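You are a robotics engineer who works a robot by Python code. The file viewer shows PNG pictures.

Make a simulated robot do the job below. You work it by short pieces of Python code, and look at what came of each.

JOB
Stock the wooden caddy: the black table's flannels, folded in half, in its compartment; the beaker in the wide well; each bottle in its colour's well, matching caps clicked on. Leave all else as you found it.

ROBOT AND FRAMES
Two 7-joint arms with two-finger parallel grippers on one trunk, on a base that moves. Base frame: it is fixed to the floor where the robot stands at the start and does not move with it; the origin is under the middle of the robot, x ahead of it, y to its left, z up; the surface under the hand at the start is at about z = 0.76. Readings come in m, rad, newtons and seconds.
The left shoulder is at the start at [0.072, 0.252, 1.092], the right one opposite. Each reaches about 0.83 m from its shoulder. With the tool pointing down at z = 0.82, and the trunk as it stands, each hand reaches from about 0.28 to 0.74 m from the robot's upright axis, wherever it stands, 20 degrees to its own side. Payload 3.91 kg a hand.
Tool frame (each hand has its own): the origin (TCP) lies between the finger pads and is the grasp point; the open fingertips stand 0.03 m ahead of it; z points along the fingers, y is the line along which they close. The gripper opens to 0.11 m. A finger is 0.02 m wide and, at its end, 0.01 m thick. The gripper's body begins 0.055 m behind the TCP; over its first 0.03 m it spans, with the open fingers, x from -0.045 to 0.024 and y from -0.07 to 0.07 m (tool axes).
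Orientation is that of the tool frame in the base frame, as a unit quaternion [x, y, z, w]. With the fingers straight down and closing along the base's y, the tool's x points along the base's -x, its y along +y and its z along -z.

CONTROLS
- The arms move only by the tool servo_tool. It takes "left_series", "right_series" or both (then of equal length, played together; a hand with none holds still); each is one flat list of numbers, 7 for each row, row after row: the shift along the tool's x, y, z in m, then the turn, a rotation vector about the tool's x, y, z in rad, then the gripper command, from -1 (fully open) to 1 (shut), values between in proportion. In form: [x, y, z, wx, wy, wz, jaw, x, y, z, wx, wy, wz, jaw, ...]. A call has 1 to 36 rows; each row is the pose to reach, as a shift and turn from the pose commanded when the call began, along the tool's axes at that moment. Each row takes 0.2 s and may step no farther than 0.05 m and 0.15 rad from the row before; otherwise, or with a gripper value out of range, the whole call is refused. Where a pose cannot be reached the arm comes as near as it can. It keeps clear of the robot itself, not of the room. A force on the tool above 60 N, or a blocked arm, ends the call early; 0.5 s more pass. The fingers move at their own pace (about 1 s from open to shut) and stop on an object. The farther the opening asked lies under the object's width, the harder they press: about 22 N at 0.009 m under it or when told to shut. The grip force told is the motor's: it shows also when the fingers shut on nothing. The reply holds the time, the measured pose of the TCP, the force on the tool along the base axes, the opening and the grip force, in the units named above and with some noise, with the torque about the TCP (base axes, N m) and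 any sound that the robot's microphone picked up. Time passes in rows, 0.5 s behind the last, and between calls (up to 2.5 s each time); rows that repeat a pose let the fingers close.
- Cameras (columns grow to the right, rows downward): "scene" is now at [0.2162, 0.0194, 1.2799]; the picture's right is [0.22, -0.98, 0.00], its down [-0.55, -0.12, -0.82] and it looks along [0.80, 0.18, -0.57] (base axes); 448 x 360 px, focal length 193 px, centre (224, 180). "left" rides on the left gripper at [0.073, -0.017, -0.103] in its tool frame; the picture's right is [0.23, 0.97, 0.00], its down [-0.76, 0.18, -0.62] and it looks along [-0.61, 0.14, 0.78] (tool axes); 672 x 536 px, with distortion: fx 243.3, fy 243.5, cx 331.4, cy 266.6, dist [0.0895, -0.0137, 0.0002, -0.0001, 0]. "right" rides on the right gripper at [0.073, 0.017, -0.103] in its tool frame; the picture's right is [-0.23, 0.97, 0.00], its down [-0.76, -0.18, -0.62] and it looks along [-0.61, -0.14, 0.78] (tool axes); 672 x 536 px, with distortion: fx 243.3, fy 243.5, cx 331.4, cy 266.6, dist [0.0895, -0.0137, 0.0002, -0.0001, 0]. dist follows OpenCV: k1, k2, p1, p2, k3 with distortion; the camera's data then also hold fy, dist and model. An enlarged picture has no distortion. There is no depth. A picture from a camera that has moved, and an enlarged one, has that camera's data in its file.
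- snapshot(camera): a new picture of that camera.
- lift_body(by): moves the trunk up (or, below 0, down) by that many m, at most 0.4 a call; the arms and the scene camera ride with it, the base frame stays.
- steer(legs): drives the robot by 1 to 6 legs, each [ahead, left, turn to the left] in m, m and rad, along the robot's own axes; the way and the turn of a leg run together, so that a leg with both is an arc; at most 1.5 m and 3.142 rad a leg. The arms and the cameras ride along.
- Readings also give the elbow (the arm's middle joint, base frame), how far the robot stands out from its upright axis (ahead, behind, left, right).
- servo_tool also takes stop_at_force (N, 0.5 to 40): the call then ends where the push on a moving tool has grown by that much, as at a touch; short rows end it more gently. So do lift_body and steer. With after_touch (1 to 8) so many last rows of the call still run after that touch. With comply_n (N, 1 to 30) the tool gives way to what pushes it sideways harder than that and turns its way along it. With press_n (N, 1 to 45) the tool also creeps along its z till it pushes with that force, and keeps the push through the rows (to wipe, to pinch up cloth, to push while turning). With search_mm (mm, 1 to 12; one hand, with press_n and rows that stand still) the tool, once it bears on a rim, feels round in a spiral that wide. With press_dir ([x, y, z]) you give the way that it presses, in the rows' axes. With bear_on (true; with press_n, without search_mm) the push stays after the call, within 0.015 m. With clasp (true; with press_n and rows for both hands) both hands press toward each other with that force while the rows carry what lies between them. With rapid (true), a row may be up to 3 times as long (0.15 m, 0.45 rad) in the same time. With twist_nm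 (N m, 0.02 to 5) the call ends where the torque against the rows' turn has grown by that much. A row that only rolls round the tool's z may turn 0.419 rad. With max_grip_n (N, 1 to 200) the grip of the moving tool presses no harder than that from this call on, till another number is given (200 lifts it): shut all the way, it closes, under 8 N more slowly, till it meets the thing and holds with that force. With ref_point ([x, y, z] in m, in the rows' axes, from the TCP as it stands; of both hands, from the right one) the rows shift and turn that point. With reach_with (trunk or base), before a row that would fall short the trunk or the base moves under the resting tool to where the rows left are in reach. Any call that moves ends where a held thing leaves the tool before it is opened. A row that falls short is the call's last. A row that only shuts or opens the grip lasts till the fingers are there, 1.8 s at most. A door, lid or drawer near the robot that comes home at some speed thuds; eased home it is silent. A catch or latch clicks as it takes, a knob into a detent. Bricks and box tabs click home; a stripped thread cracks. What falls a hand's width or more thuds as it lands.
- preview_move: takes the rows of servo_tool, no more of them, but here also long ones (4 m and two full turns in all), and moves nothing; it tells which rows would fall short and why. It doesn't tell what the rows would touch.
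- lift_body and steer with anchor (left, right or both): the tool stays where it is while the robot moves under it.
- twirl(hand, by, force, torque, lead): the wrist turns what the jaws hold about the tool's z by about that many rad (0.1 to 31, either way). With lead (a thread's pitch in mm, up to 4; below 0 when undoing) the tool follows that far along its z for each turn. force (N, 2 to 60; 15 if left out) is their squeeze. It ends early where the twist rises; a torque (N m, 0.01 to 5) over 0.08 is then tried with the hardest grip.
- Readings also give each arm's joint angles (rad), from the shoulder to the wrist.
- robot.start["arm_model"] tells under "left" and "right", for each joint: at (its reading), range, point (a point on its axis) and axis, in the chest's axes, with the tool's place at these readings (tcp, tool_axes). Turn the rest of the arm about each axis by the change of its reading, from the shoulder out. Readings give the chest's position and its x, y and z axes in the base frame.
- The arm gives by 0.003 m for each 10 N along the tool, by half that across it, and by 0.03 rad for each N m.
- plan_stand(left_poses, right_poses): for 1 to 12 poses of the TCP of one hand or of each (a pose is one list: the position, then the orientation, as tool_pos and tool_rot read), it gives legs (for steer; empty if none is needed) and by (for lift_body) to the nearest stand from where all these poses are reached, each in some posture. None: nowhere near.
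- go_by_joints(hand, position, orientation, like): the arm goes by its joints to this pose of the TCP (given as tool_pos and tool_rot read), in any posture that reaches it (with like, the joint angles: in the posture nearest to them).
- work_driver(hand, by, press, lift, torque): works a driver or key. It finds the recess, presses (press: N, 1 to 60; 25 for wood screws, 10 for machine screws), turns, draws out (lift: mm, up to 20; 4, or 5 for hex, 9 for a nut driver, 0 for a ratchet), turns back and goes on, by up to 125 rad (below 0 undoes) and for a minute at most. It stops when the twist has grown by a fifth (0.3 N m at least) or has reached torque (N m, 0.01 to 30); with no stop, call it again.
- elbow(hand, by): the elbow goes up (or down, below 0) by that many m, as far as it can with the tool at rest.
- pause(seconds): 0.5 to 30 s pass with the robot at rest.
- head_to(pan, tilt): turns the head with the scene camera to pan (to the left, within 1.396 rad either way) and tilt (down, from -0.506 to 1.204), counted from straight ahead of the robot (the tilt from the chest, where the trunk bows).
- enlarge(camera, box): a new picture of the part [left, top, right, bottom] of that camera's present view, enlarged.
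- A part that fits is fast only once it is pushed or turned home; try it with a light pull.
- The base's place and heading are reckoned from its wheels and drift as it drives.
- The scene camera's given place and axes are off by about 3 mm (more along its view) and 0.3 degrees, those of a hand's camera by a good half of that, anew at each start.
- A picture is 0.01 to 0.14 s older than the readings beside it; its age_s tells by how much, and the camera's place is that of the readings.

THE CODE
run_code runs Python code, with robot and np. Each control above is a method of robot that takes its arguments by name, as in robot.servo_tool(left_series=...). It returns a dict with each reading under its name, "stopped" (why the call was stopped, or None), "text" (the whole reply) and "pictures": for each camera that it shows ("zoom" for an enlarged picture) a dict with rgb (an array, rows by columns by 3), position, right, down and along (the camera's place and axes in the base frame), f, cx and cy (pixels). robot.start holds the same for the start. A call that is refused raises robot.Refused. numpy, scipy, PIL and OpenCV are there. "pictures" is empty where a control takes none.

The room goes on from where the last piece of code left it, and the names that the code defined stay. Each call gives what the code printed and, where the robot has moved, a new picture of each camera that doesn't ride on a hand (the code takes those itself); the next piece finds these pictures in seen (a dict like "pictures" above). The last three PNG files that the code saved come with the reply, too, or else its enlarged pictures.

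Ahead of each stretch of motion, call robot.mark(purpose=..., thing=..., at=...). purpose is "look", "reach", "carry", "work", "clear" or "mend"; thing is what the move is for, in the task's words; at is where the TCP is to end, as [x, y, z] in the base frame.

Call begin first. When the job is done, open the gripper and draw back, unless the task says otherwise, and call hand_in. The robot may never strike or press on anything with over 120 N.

Request:
begin()

```text
The code runs in /workdir/runs/start0.
time: 0.0
left_tool_pos: [0.593, 0.1153, 1.1118]
left_tool_rot: [-0.003, 1.0, 0.004, -0.003]
left_wrist_force: [0.0, 0.0, 0.0]
left_torque: [0.0, 0.0, 0.0]
left_width: 0.11
left_finger_force: 0.0
left_joint angles: [2.625, 0.262, -1.85, 1.087, 2.077, -1.703, 0.791]
left_elbow: [0.361, 0.3101, 1.2491]
right_tool_pos: [0.4013, -0.1519, 1.2681]
right_tool_rot: [0.0, 1.0, 0.003, -0.004]
right_wrist_force: [0.0, 0.0, 0.0]
right_torque: [0.0, 0.0, 0.0]
right_width: 0.11
right_finger_force: 0.0
right_joint angles: [2.897, 0.531, -1.513, 1.531, -0.834, 2.011, -1.946]
right_elbow: [0.282, -0.3951, 1.309]
trunk travel left (down, up): [-0.356, 0.158]
robot x, y, heading: [-0.002, -0.0018, -0.0]
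stands out: [0.64, 0.3, 0.39, 0.46]
chest position: [0.0549, 0.0, 1.1019]
chest axes: [[0.863, 0.0, -0.5052], [0.0, 1.0, 0.0], [0.5052, 0.0, 0.863]]
head pan, tilt: [0.22, 0.604]
at 0 s; pictures: scene
```

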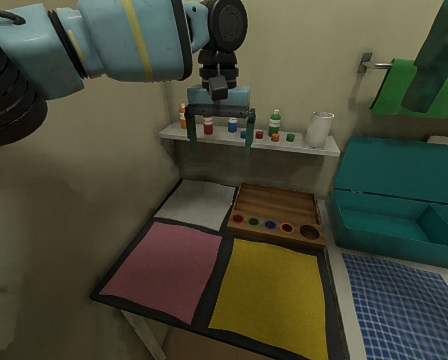

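```python
from PIL import Image
import cv2, json
print(robot.start.keys())
for k,v in robot.start.items():
    if k not in('pictures',): print(k, v)
def save(p,name,scale=1):
    im=Image.fromarray(p['rgb'])
    if scale!=1: im=im.resize((int(im.width*scale),int(im.height*scale)),Image.LANCZOS)
    im.save(name)
def info(p): 
    return {k:v for k,v in p.items() if k!='rgb'}
s=robot.snapshot(camera='scene')['pictures']['scene']; S0=s
print(info(s))
save(s,'scene.png',3)
L0=robot.snapshot(camera='left')['pictures']['left']; save(L0,'l.png',1.5); print(info(L0))
R0=robot.snapshot(camera='right')['pictures']['right']; save(R0,'r.png',1.5); print(info(R0))
```

```text
dict_keys(['stopped', 'text', 'time', 'left_tool_pos', 'left_tool_rot', 'left_wrist_force', 'left_torque', 'left_width', 'left_finger_force', 'left_joint angles', 'left_elbow', 'right_tool_pos', 'right_tool_rot', 'right_wrist_force', 'right_torque', 'right_width', 'right_finger_force', 'right_joint angles', 'right_elbow', 'trunk travel left (down, up)', 'robot x, y, heading', 'stands out', 'chest position', 'chest axes', 'head pan, tilt', 'pictures', 'arm_model'])
stopped None
text time: 0.0
left_tool_pos: [0.593, 0.1153, 1.1118]
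left_tool_rot: [-0.003, 1.0, 0.004, -0.003]
left_wrist_force: [0.0, 0.0, 0.0]
left_torque: [0.0, 0.0, 0.0]
left_width: 0.11
left_finger_force: 0.0
left_joint angles: [2.625, 0.262, -1.85, 1.087, 2.077, -1.703, 0.791]
left_elbow: [0.361, 0.3101, 1.2491]
right_tool_pos: [0.4013, -0.1519, 1.2681]
right_tool_rot: [0.0, 1.0, 0.003, -0.004]
right_wrist_force: [0.0, 0.0, 0.0]
right_torque: [0.0, 0.0, 0.0]
right_width: 0.11
right_finger_force: 0.0
right_joint angles: [2.897, 0.531, -1.513, 1.531, -0.834, 2.011, -1.946]
right_elbow: [0.282, -0.3951, 1.309]
trunk travel left (down, up): [-0.356, 0.158]
robot x, y, heading: [-0.002, -0.0018, -0.0]
stands out: [0.64, 0.3, 0.39, 0.46]
chest position: [0.0549, 0.0, 1.1019]
chest axes: [[0.863, 0.0, -0.5052], [0.0, 1.0, 0.0], [0.5052, 0.0, 0.863]]
head pan, tilt: [0.22, 0.604]
time 0.0
left_tool_pos [0.593, 0.1153, 1.1118]
left_tool_rot [-0.003, 1.0, 0.004, -0.003]
left_wrist_force [0.0, 0.0, 0.0]
left_torque [0.0, 0.0, 0.0]
left_width 0.11
left_finger_force 0.0
left_joint angles [2.625, 0.262, -1.85, 1.087, 2.077, -1.703, 0.791]
left_elbow [0.361, 0.3101, 1.2491]
right_tool_pos [0.4013, -0.1519, 1.2681]
right_tool_rot [0.0, 1.0, 0.003, -0.004]
right_wrist_force [0.0, 0.0, 0.0]
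right_torque [0.0, 0.0, 0.0]
right_width 0.11
right_finger_force 0.0
right_joint angles [2.897, 0.531, -1.513, 1.531, -0.834, 2.011, -1.946]
right_elbow [0.282, -0.3951, 1.309]
trunk travel left (down, up) [-0.356, 0.158]
robot x, y, heading [-0.002, -0.0018, -0.0]
stands out [0.64, 0.3, 0.39, 0.46]
chest position [0.0549, 0.0, 1.1019]
chest axes [[0.863, 0.0, -0.5052], [0.0, 1.0, 0.0], [0.5052, 0.0, 0.863]]
head pan, tilt [0.22, 0.604]
arm_model {'left': {'at': [2.62515, 0.26128, -1.85005, 1.08786, 2.07624, -1.70309, 0.79098], 'range': [[-1.15192, 2.96706], [-0.40143, 2.56563], [-2.56563, 2.56563], [0.03491, 2.51327], [-2.86234, 2.86234], [-2.00713, 2.00713], [-3.00197, 3.00197]], 'point': [[0.02, 0.182, 0.0], [0.02, 0.252, 0.0], [0.0676, 0.2778, 0.0839], [0.1896, 0.3101, 0.282], [0.2506, 0.2608, 0.3485], [0.3639, 0.1141, 0.4447], [0.3915, 0.1145, 0.3971]], 'axis': [[0.0, -1.0, 0.0], [-0.8696, 0.0, 0.4938], [-0.4771, -0.2582, -0.8401], [0.8007, 0.2664, -0.5366], [-0.5424, 0.7025, -0.4607], [-0.6102, -0.7064, -0.3588], [-0.5009, -0.0069, 0.8655]], 'slides': [False, False, False, False, False, False, False], 'tcp': [0.4591, 0.1154, 0.2803], 'tool_axes': [[-0.8655, -0.0046, -0.5009], [-0.0074, 1.0, 0.0037], [0.5009, 0.0069, -0.8655]]}, 'right': {'at': [2.8976, 0.53075, -1.51285, 1.53083, -0.83427, 2.0101, -1.94517], 'range': [[-1.15192, 2.96706], [-0.40143, 2.56563], [-2.56563, 2.56563], [0.03491, 2.51327], [-2.86234, 2.86234], [-2.00713, 2.00713], [-3.00197, 3.00197]], 'point': [[0.02, -0.182, 0.0], [0.02, -0.252, 0.0], [0.0408, -0.3025, 0.0836], [0.0913, -0.3946, 0.2936], [0.1048, -0.3282, 0.3709], [0.1203, -0.1527, 0.4832], [0.1476, -0.1525, 0.4355]], 'axis': [[0.0, -1.0, 0.0], [0.9704, 0.0, -0.2416], [0.2084, -0.5061, 0.8369], [-0.9758, -0.05, 0.2128], [0.0741, 0.8401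, 0.5373], [-0.8078, 0.3665, -0.4616], [0.4977, 0.0047, -0.8673]], 'slides': [False, False, False, False, False, False, False], 'tcp': [0.2148, -0.1518, 0.3184], 'tool_axes': [[-0.8673, 0.0009, -0.4977], [-0.0016, 1.0, 0.0045], [0.4977, 0.0047, -0.8673]]}}
{'position': array([0.2162, 0.0194, 1.2799]), 'right': array([ 0.219 , -0.9757,  0.    ]), 'down': array([-0.5541, -0.1243, -0.8231]), 'along': array([ 0.8032,  0.1802, -0.5678]), 'f': 193.0, 'cx': 224.0, 'cy': 180.0, 'age_s': 0.014}
{'position': array([0.5202, 0.0984, 1.216 ]), 'right': array([-0.2302,  0.9731,  0.01  ]), 'down': array([0.7632, 0.1742, 0.6223]), 'along': array([ 0.6037,  0.1509, -0.7828]), 'f': 243.3, 'cx': 331.4, 'cy': 266.6, 'fy': 243.5, 'dist': array([ 0.0895, -0.0137,  0.0002, -0.0001,  0.    ]), 'model': 'radial', 'age_s': 0.026}
{'position': array([ 0.3305, -0.1354,  1.3722]), 'right': array([0.2294, 0.9733, 0.0054]), 'down': array([ 0.7657, -0.1838,  0.6165]), 'along': array([ 0.601 , -0.1373, -0.7874]), 'f': 243.3, 'cx': 331.4, 'cy': 266.6, 'fy': 243.5, 'dist': array([ 0.0895, -0.0137,  0.0002, -0.0001,  0.    ]), 'model': 'radial', 'age_s': 0.036}
at 0 s; pictures: scene.png, l.png, r.png
```

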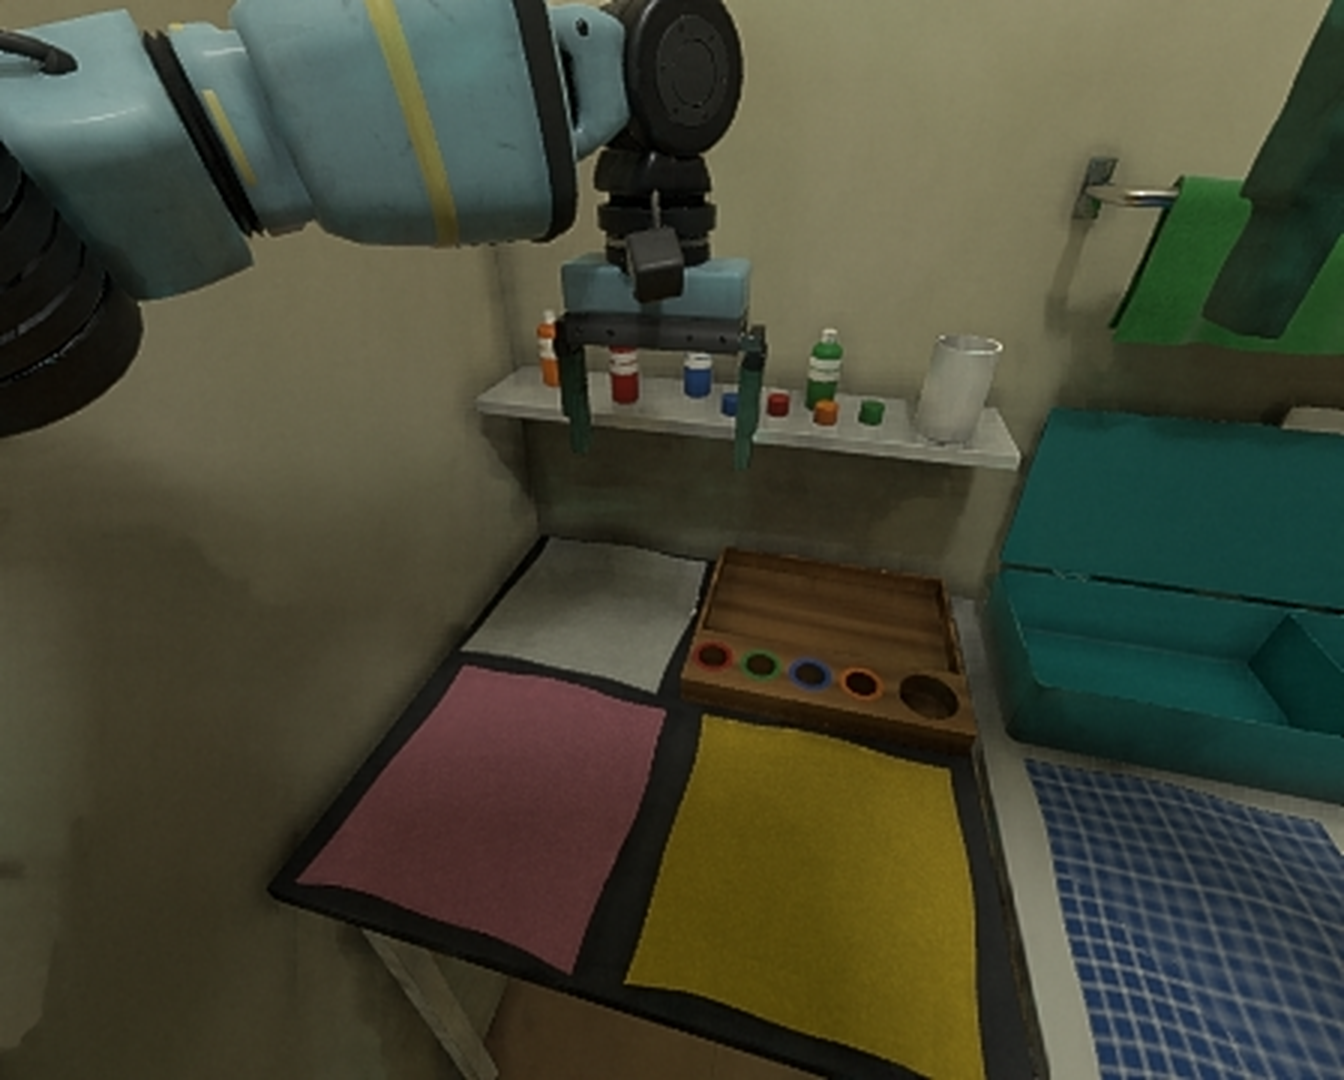

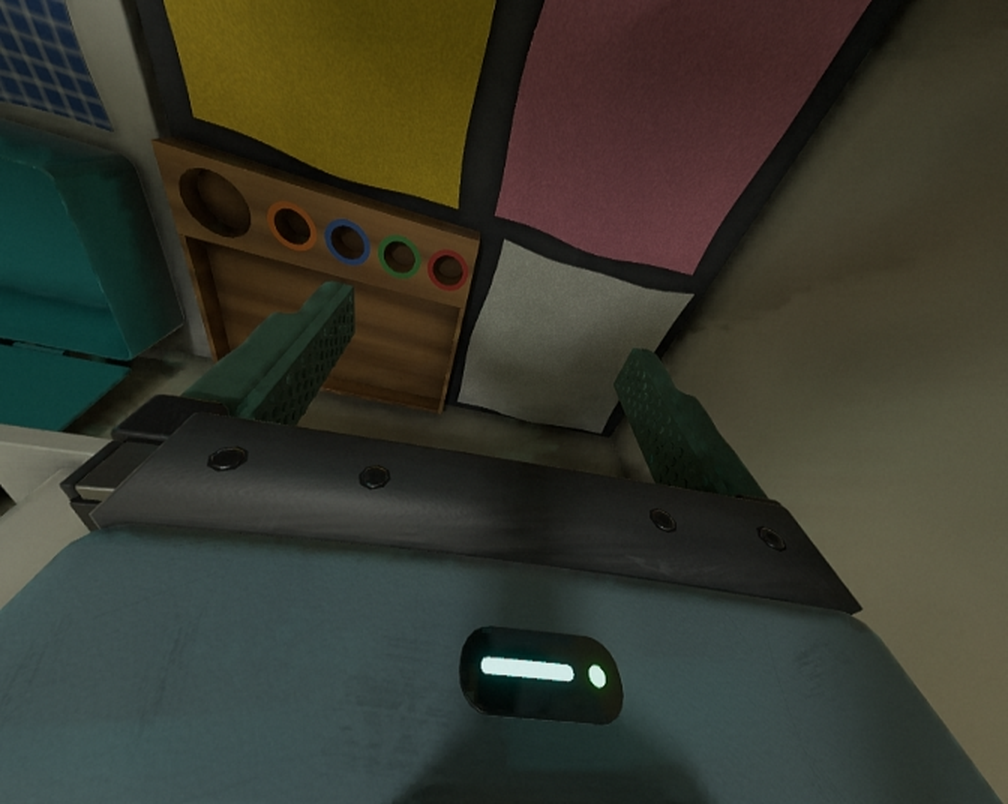

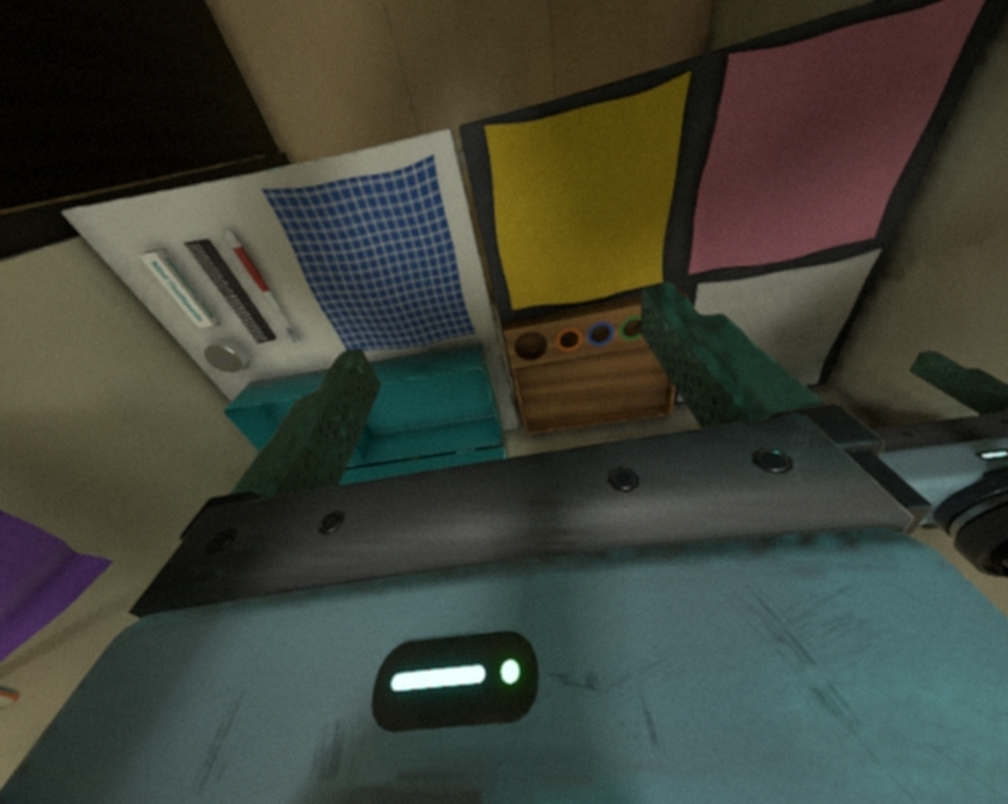

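```python
Z1=robot.enlarge(camera='scene',box=[150,90,260,170])['pictures']['zoom']; save(Z1,'z1.png'); print(info(Z1),Z1['rgb'].shape)
Z2=robot.enlarge(camera='scene',box=[235,90,345,170])['pictures']['zoom']; save(Z2,'z2.png'); print(info(Z2))
Z3=robot.enlarge(camera='scene',box=[220,170,340,260])['pictures']['zoom']; save(Z3,'z3.png'); print(info(Z3))
```

```text
{'position': array([0.2162, 0.0194, 1.2799]), 'right': array([ 0.219 , -0.9757,  0.    ]), 'down': array([-0.5541, -0.1243, -0.8231]), 'along': array([ 0.8032,  0.1802, -0.5678]), 'f': 786.0, 'cx': 301.4, 'cy': 383.6, 'age_s': 0.014} (360, 448, 3)
{'position': array([0.2162, 0.0194, 1.2799]), 'right': array([ 0.219 , -0.9757,  0.    ]), 'down': array([-0.5541, -0.1243, -0.8231]), 'along': array([ 0.8032,  0.1802, -0.5678]), 'f': 786.0, 'cx': -44.8, 'cy': 383.6, 'age_s': 0.014}
{'position': array([0.2162, 0.0194, 1.2799]), 'right': array([ 0.219 , -0.9757,  0.    ]), 'down': array([-0.5541, -0.1243, -0.8231]), 'along': array([ 0.8032,  0.1802, -0.5678]), 'f': 720.5, 'cx': 14.9, 'cy': 49.3, 'age_s': 0.014}
at 0 s; pictures: z1.png, z2.png, z3.png
```

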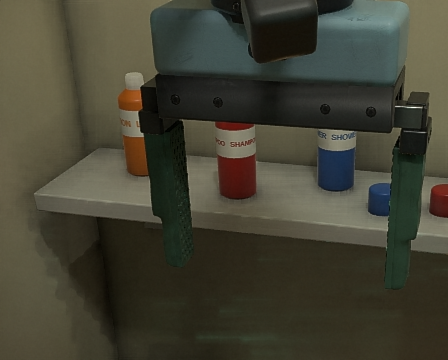

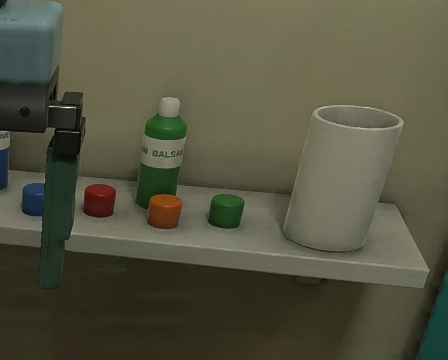

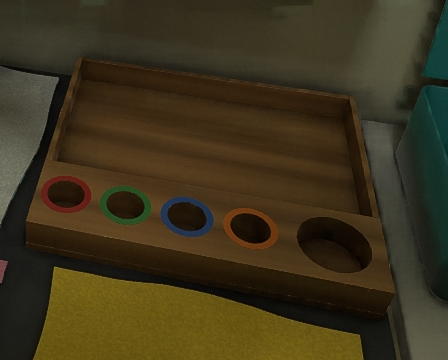

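```python
from scipy.spatial.transform import Rotation as Rot, Slerp
from PIL import ImageDraw
np.set_printoptions(precision=4,suppress=True,linewidth=160)
def KD(p):
    K=np.array([[p['f'],0,p['cx']],[0,p.get('fy',p['f']),p['cy']],[0,0,1.]])
    D=np.array(p.get('dist',np.zeros(5)),float)
    return K,D
def Rc(p):
    M=np.array([p['right'],p['down'],p['along']]).T
    U,_,Vt=np.linalg.svd(M); return U@Vt
def ray(p,u,v):
    K,D=KD(p)
    xy=cv2.undistortPointsIter(np.array([[[u,v]]],float),K,D,None,None,(3,50,1e-9))[0,0]
    d=Rc(p)@np.array([xy[0],xy[1],1.]); return np.array(p['position']),d/np.linalg.norm(d)
def onz(p,u,v,z):
    o,d=ray(p,u,v); return o+d*(z-o[2])/d[2]
def onx(p,u,v,x):
    o,d=ray(p,u,v); return o+d*(x-o[0])/d[0]
def proj(p,P):
    P=np.atleast_2d(P); K,D=KD(p)
    c=(P-np.array(p['position']))@Rc(p)
    x=c[:,0]/c[:,2]; y=c[:,1]/c[:,2]; r2=x*x+y*y
    k=1+D[0]*r2+D[1]*r2*r2
    xd=x*k+2*D[2]*x*y+D[3]*(r2+2*x*x); yd=y*k+D[2]*(r2+2*y*y)+2*D[3]*x*y
    out=np.stack([K[0,0]*xd+K[0,2],K[1,1]*yd+K[1,2]],1)
    out[(c[:,2]<=0.01)|((r2>5)&(D[0]!=0))]=-1e4
    return out
def tri(*obs):
    A=np.zeros((3,3));b=np.zeros(3);rs=[]
    for p,u,v in obs:
        o,d=ray(p,u,v); M=np.eye(3)-np.outer(d,d); A+=M;b+=M@o; rs.append((o,M))
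    P=np.linalg.solve(A,b)
    return P,np.array([np.linalg.norm(M@(P-o)) for o,M in rs])
def ortho(p,z,xr=(0.25,1.0),yr=(-0.3,0.55),res=0.001,grid=0.05,gain=1.5,name=None):
    xs=np.arange(xr[1],xr[0],-res); ys=np.arange(yr[1],yr[0],-res)
    X,Y=np.meshgrid(xs,ys,indexing='ij')
    uv=proj(p,np.stack([X.ravel(),Y.ravel(),np.full(X.size,z)],1)).astype(np.float32)
    im=cv2.remap(p['rgb'],uv[:,0].reshape(X.shape),uv[:,1].reshape(X.shape),cv2.INTER_CUBIC)
    im=np.clip(im.astype(float)*gain,0,255).astype(np.uint8)
    if name:
        I=Image.fromarray(im); d=ImageDraw.Draw(I,'RGBA')
        if grid:
            for x in np.arange(np.ceil(xr[0]/grid)*grid,xr[1],grid):
                r=(xr[1]-x)/res; d.line([(0,r),(I.width,r)],fill=(255,255,255,60)); d.text((2,r),'%.2f'%x,fill=(0,255,255,255))
            for y in np.arange(np.ceil(yr[0]/grid)*grid,yr[1],grid):
                c=(yr[1]-y)/res; d.line([(c,0),(c,I.height)],fill=(255,255,255,60)); d.text((c,2),'%.2f'%y,fill=(0,255,255,255))
        I.save(name)
    return im
pts={'yel far-left':((704/3,715/3),(459/1.5,208/1.5)),'yel far-right':((950/3,769/3),(193/1.5,117/1.5)),'pink far-right':((666/3,711/3),(496/1.5,216/1.5)),'pink far left':((464/3,666/3),(693/1.5,274/1.5)),
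'grey near right':((657/3,693/3),(504/1.5,240/1.5)),'grey near left':((461/3,650/3),(693/1.5,294/1.5)),'grey far left':((550/3,538/3),(603/1.5,432/1.5)),'grey far right':((707/3,562/3),(458/1.5,401/1.5)),
'red':((714/3,656/3),(447/1.5,270/1.5)),'orange':((861/3,683/3),(292/1.5,225/1.5)),'wide':((929/3,696/3),(215/1.5,202/1.5))}
for k,(a,b) in pts.items(): print(k,tri((S0,*a),(L0,*b)))
ortho(S0,0.76,name='o1.png');ortho(L0,0.76,name='o2.png');ortho(R0,0.76,name='o3.png');
```

```text
yel far-left (array([0.6155, 0.0788, 0.7747]), array([0.0047, 0.0047]))
yel far-right (array([ 0.607 , -0.1686,  0.7689]), array([0.005, 0.005]))
pink far-right (array([0.6139, 0.1196, 0.7727]), array([0.0042, 0.0042]))
pink far left (array([0.6216, 0.3602, 0.7796]), array([0.0029, 0.0029]))
grey near right (array([0.6348, 0.1343, 0.7741]), array([0.0037, 0.0037]))
grey near left (array([0.6429, 0.3746, 0.7807]), array([0.0018, 0.0018]))
grey far left (array([0.8718, 0.3556, 0.7928]), array([0.0026, 0.0026]))
grey far right (array([0.8672, 0.1196, 0.7879]), array([0.0049, 0.0049]))
red (array([0.6705, 0.0775, 0.8082]), array([0.0039, 0.0039]))
orange (array([ 0.6662, -0.0799,  0.806 ]), array([0.0048, 0.0048]))
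wide (array([ 0.6649, -0.1481,  0.8036]), array([0.0053, 0.0053]))
at 0 s; pictures: o1.png, o2.png, o3.png
```

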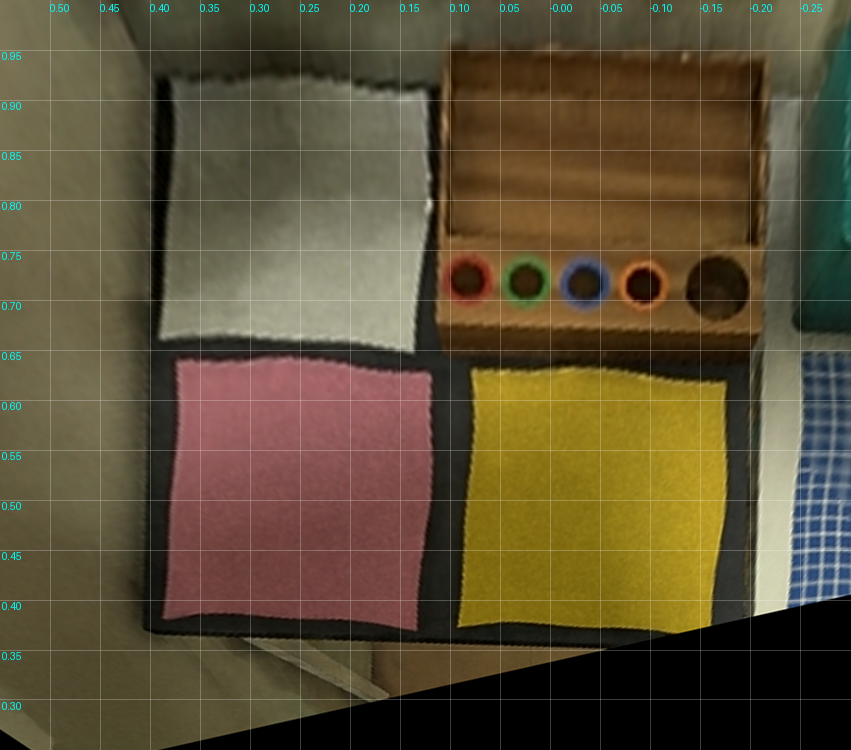

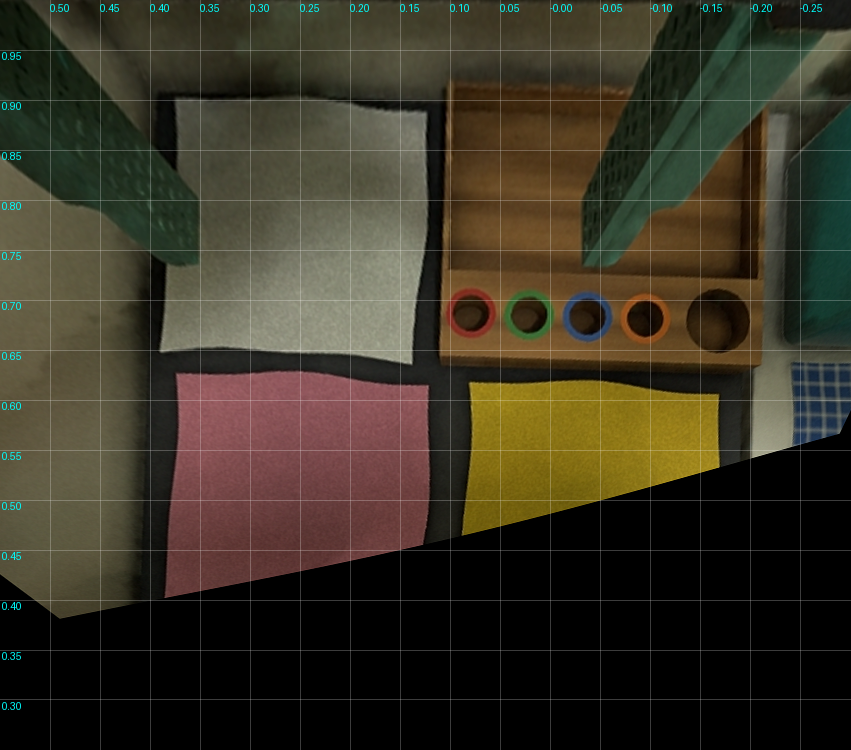

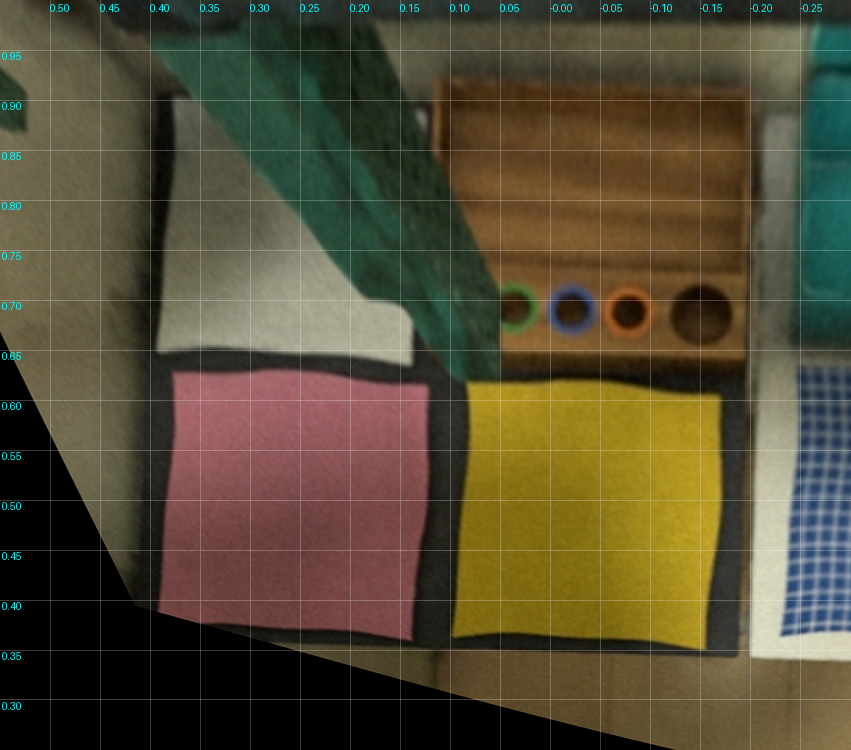

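```python
for xw in (0.90,0.92,0.94):
    print('wall x',xw)
    print(' shelf back right',onx(Z2,395,204,xw),' back left',onx(Z1,99,148,xw), 'corner',onx(S0,535/3,500/3,xw),onx(S0,497/3,250/3,xw))
    z=onx(Z2,395,204,xw)[2]
    print(' front right',onz(Z2,429,269,z),' front left',onz(Z1,35,193,z))
    for n,(p,u,v) in dict(orange=(Z1,140,171),red=(Z1,238,190),blue=(Z1,336,182),green=(Z2,156,199),capb=(Z2,36,207),capr=(Z2,98,209),capo=(Z2,163,220),capg=(Z2,225,219),beaker=(Z2,326,232)).items():
        print('   ',n,onz(p,u,v,z))
r=robot.preview_move(left_series=[0,0,0.1,0,0,0,-1])
print(r)
```

```text
wall x 0.9
 shelf back right [ 0.9    -0.1998  1.0331]  back left [0.9    0.3705 1.0394] corner [0.9    0.3828 0.8374] [0.9    0.3816 1.175 ]
 front right [ 0.776  -0.1954  1.0331]  front left [0.7948 0.382  1.0331]
    orange [0.8654 0.3155 1.0331]
    red [0.8394 0.2151 1.0331]
    blue [0.8768 0.1364 1.0331]
    green [ 0.868  -0.0069  1.0331]
    capb [0.8286 0.0889 1.0331]
    capr [0.8354 0.039  1.0331]
    capo [ 0.8239 -0.0129  1.0331]
    capg [ 0.8367 -0.0609  1.0331]
    beaker [ 0.8275 -0.1351  1.0331]
wall x 0.92
 shelf back right [ 0.92   -0.2062  1.0259]  back left [0.92   0.3808 1.0323] corner [0.92   0.3935 0.8245] [0.92   0.3922 1.172 ]
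 front right [ 0.7924 -0.2017  1.0259]  front left [0.8117 0.3926 1.0259]
    orange [0.8844 0.3242 1.0259]
    red [0.8576 0.2208 1.0259]
    blue [0.8961 0.1399 1.0259]
    green [ 0.8871 -0.0076  1.0259]
    capb [0.8465 0.091  1.0259]
    capr [0.8535 0.0396 1.0259]
    capo [ 0.8416 -0.0138  1.0259]
    capg [ 0.8548 -0.0632  1.0259]
    beaker [ 0.8454 -0.1396  1.0259]
wall x 0.94
 shelf back right [ 0.94   -0.2126  1.0187]  back left [0.94   0.3911 1.0253] corner [0.94   0.4041 0.8115] [0.94   0.4028 1.1689]
 front right [ 0.8088 -0.208   1.0187]  front left [0.8286 0.4032 1.0187]
    orange [0.9033 0.3328 1.0187]
    red [0.8758 0.2266 1.0187]
    blue [0.9155 0.1433 1.0187]
    green [ 0.9061 -0.0084  1.0187]
    capb [0.8644 0.093  1.0187]
    capr [0.8716 0.0401 1.0187]
    capo [ 0.8594 -0.0148  1.0187]
    capg [ 0.873  -0.0656  1.0187]
    beaker [ 0.8632 -0.1441  1.0187]
{'stopped': None, 'text': 'every row is in reach', 'every row is in reach': '', 'pictures': {}}
at 0 s; pictures: scene
```

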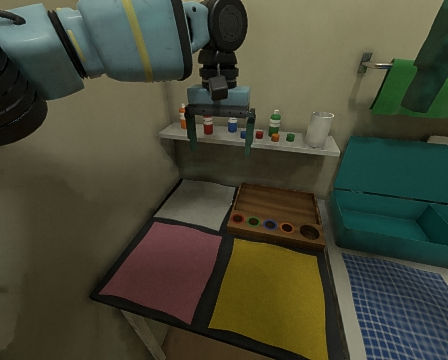

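```python
def zoom(cam,box,name=None,scale=2,gain=1.0):
    p=robot.enlarge(camera=cam,box=[int(round(b)) for b in box])['pictures']['zoom']
    if name:
        im=np.clip(p['rgb'].astype(float)*gain,0,255).astype(np.uint8)
        im=Image.fromarray(im); im=im.resize((int(im.width*scale),int(im.height*scale)),Image.LANCZOS); im.save(name)
    return p
ZL1=zoom('left',[90,80,340,290],'z1.png',1.5,1.6)
ZL2=zoom('left',[280,130,500,320],'z2.png',1.5,1.8)
ZL3=zoom('left',[0,220,150,400],'z3.png',1.5,1.8)
print(info(ZL1),ZL1['rgb'].shape)
```

```text
{'position': array([0.5202, 0.0984, 1.216 ]), 'right': array([-0.2302,  0.9731,  0.01  ]), 'down': array([0.7632, 0.1742, 0.6223]), 'along': array([ 0.6037,  0.1509, -0.7828]), 'f': 647.7, 'cx': 625.3, 'cy': 475.4, 'age_s': 0.026} (538, 672, 3)
at 0 s; pictures: z1.png, z2.png, z3.png
```

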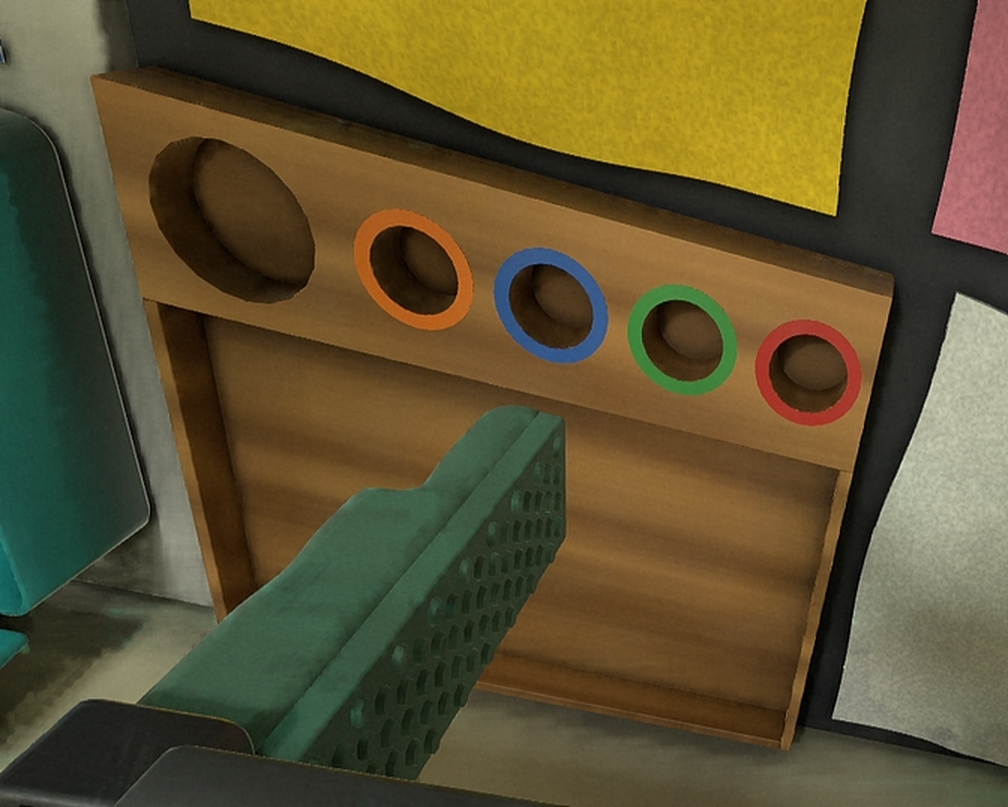

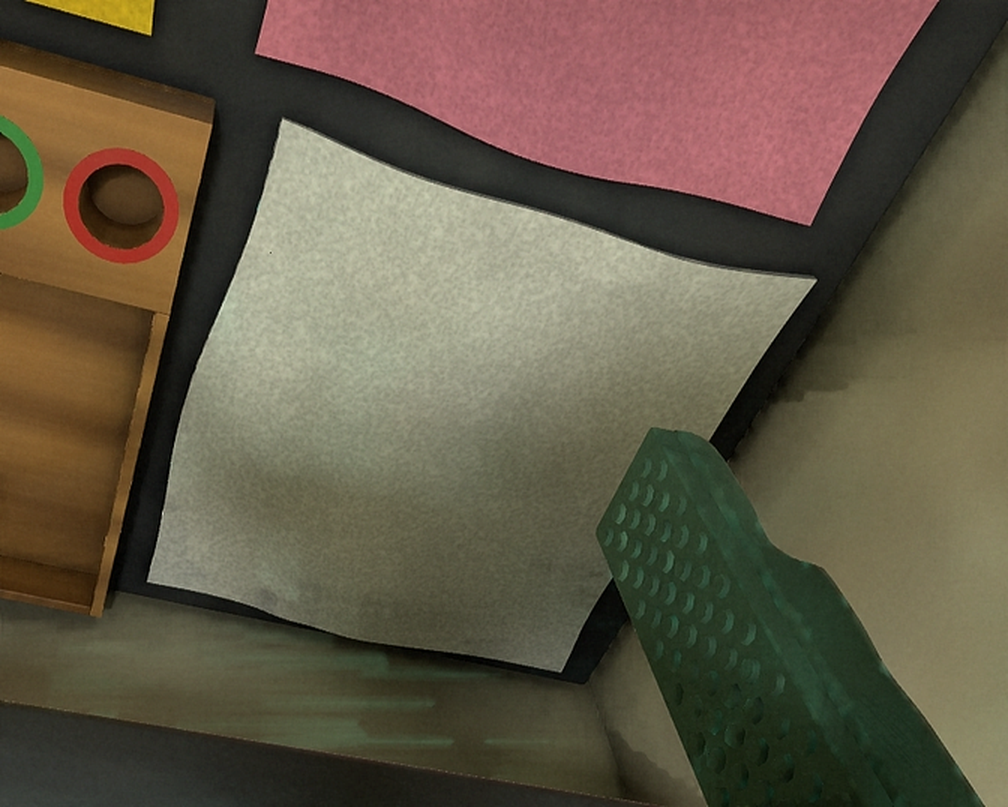

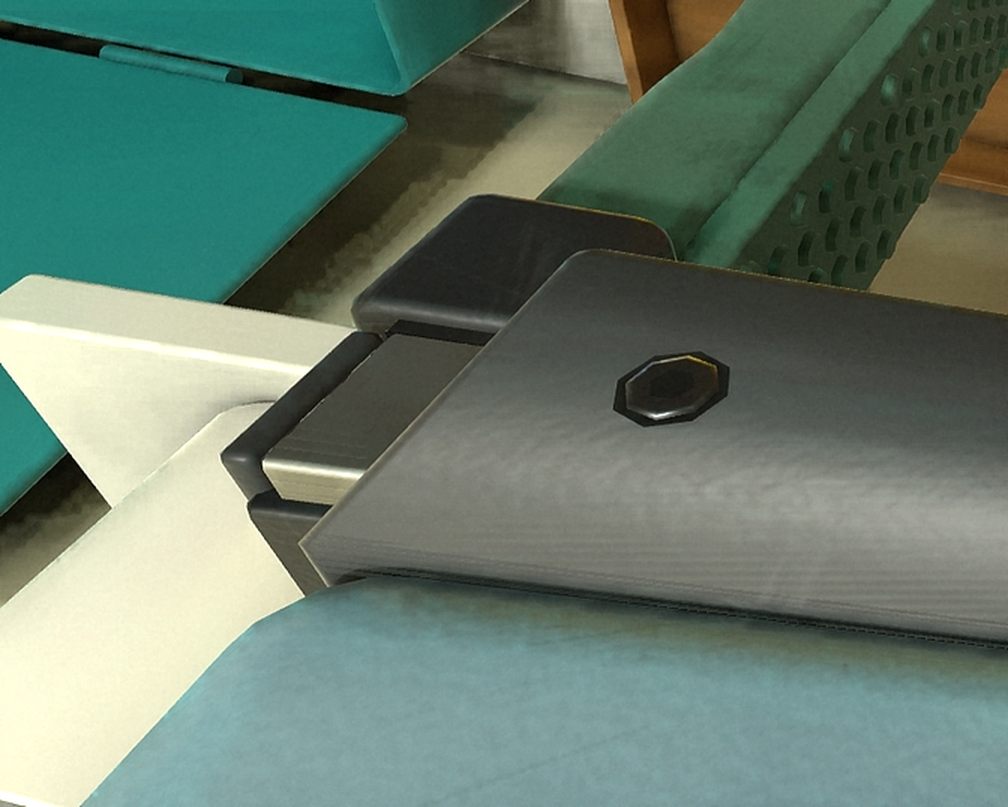

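```python
ZR1=zoom('right',[290,20,470,170],'z1.png',1.5,1.8)
ZR2=zoom('right',[310,150,490,300],'z2.png',1.5,1.8)
ZR3=zoom('right',[440,0,672,200],'z3.png',1.5,1.8)
print(tri((Z2,423,287),(ZL3,28/1.5,275/1.5)))
```

```text
(array([ 0.7758, -0.1943,  1.014 ]), array([0.0051, 0.0051]))
at 0 s; pictures: z1.png, z2.png, z3.png
```

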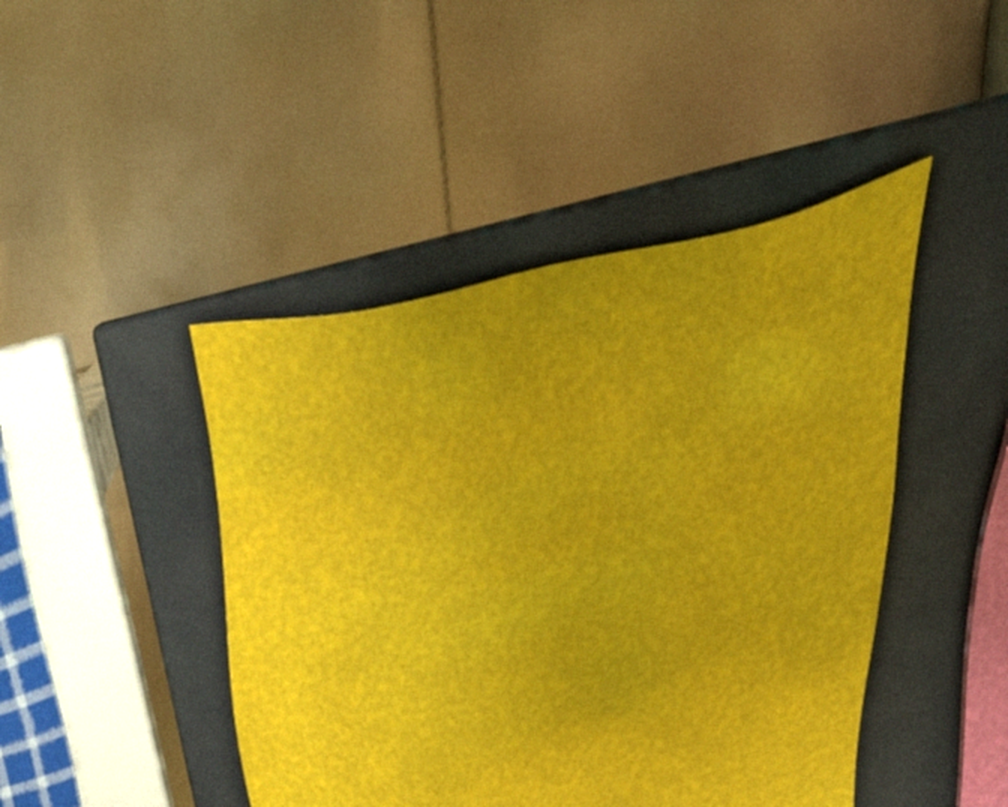

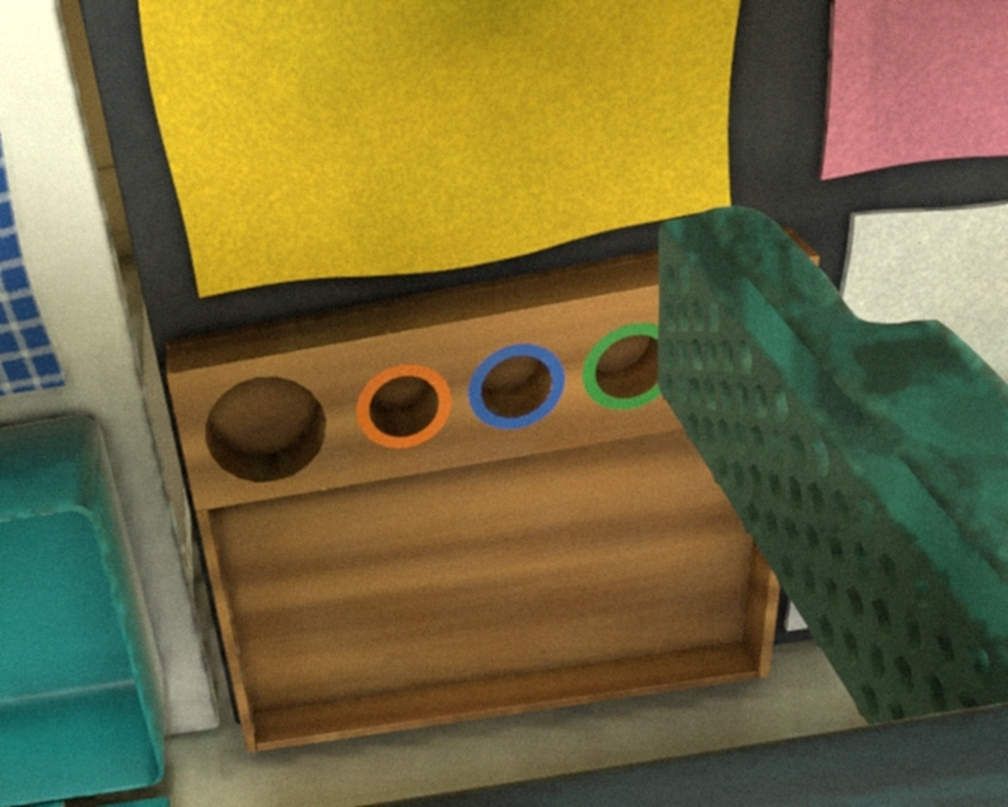

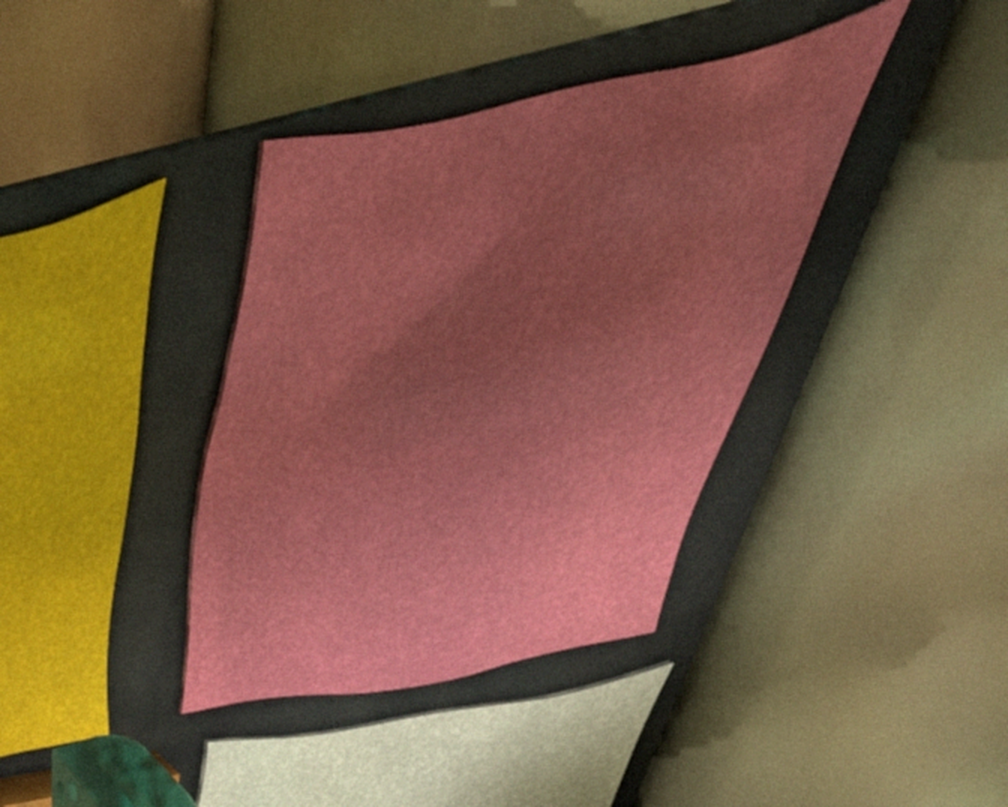

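```python
ZS4=zoom('scene',[140,165,250,250],'z1.png',2,1.8)
ZS5=zoom('scene',[80,240,230,360],'z2.png',2,1.8)
ZS6=zoom('scene',[220,170,340,266],'z3.png',2,1.8)
```

```text
at 0 s; pictures: z1.png, z2.png, z3.png
```

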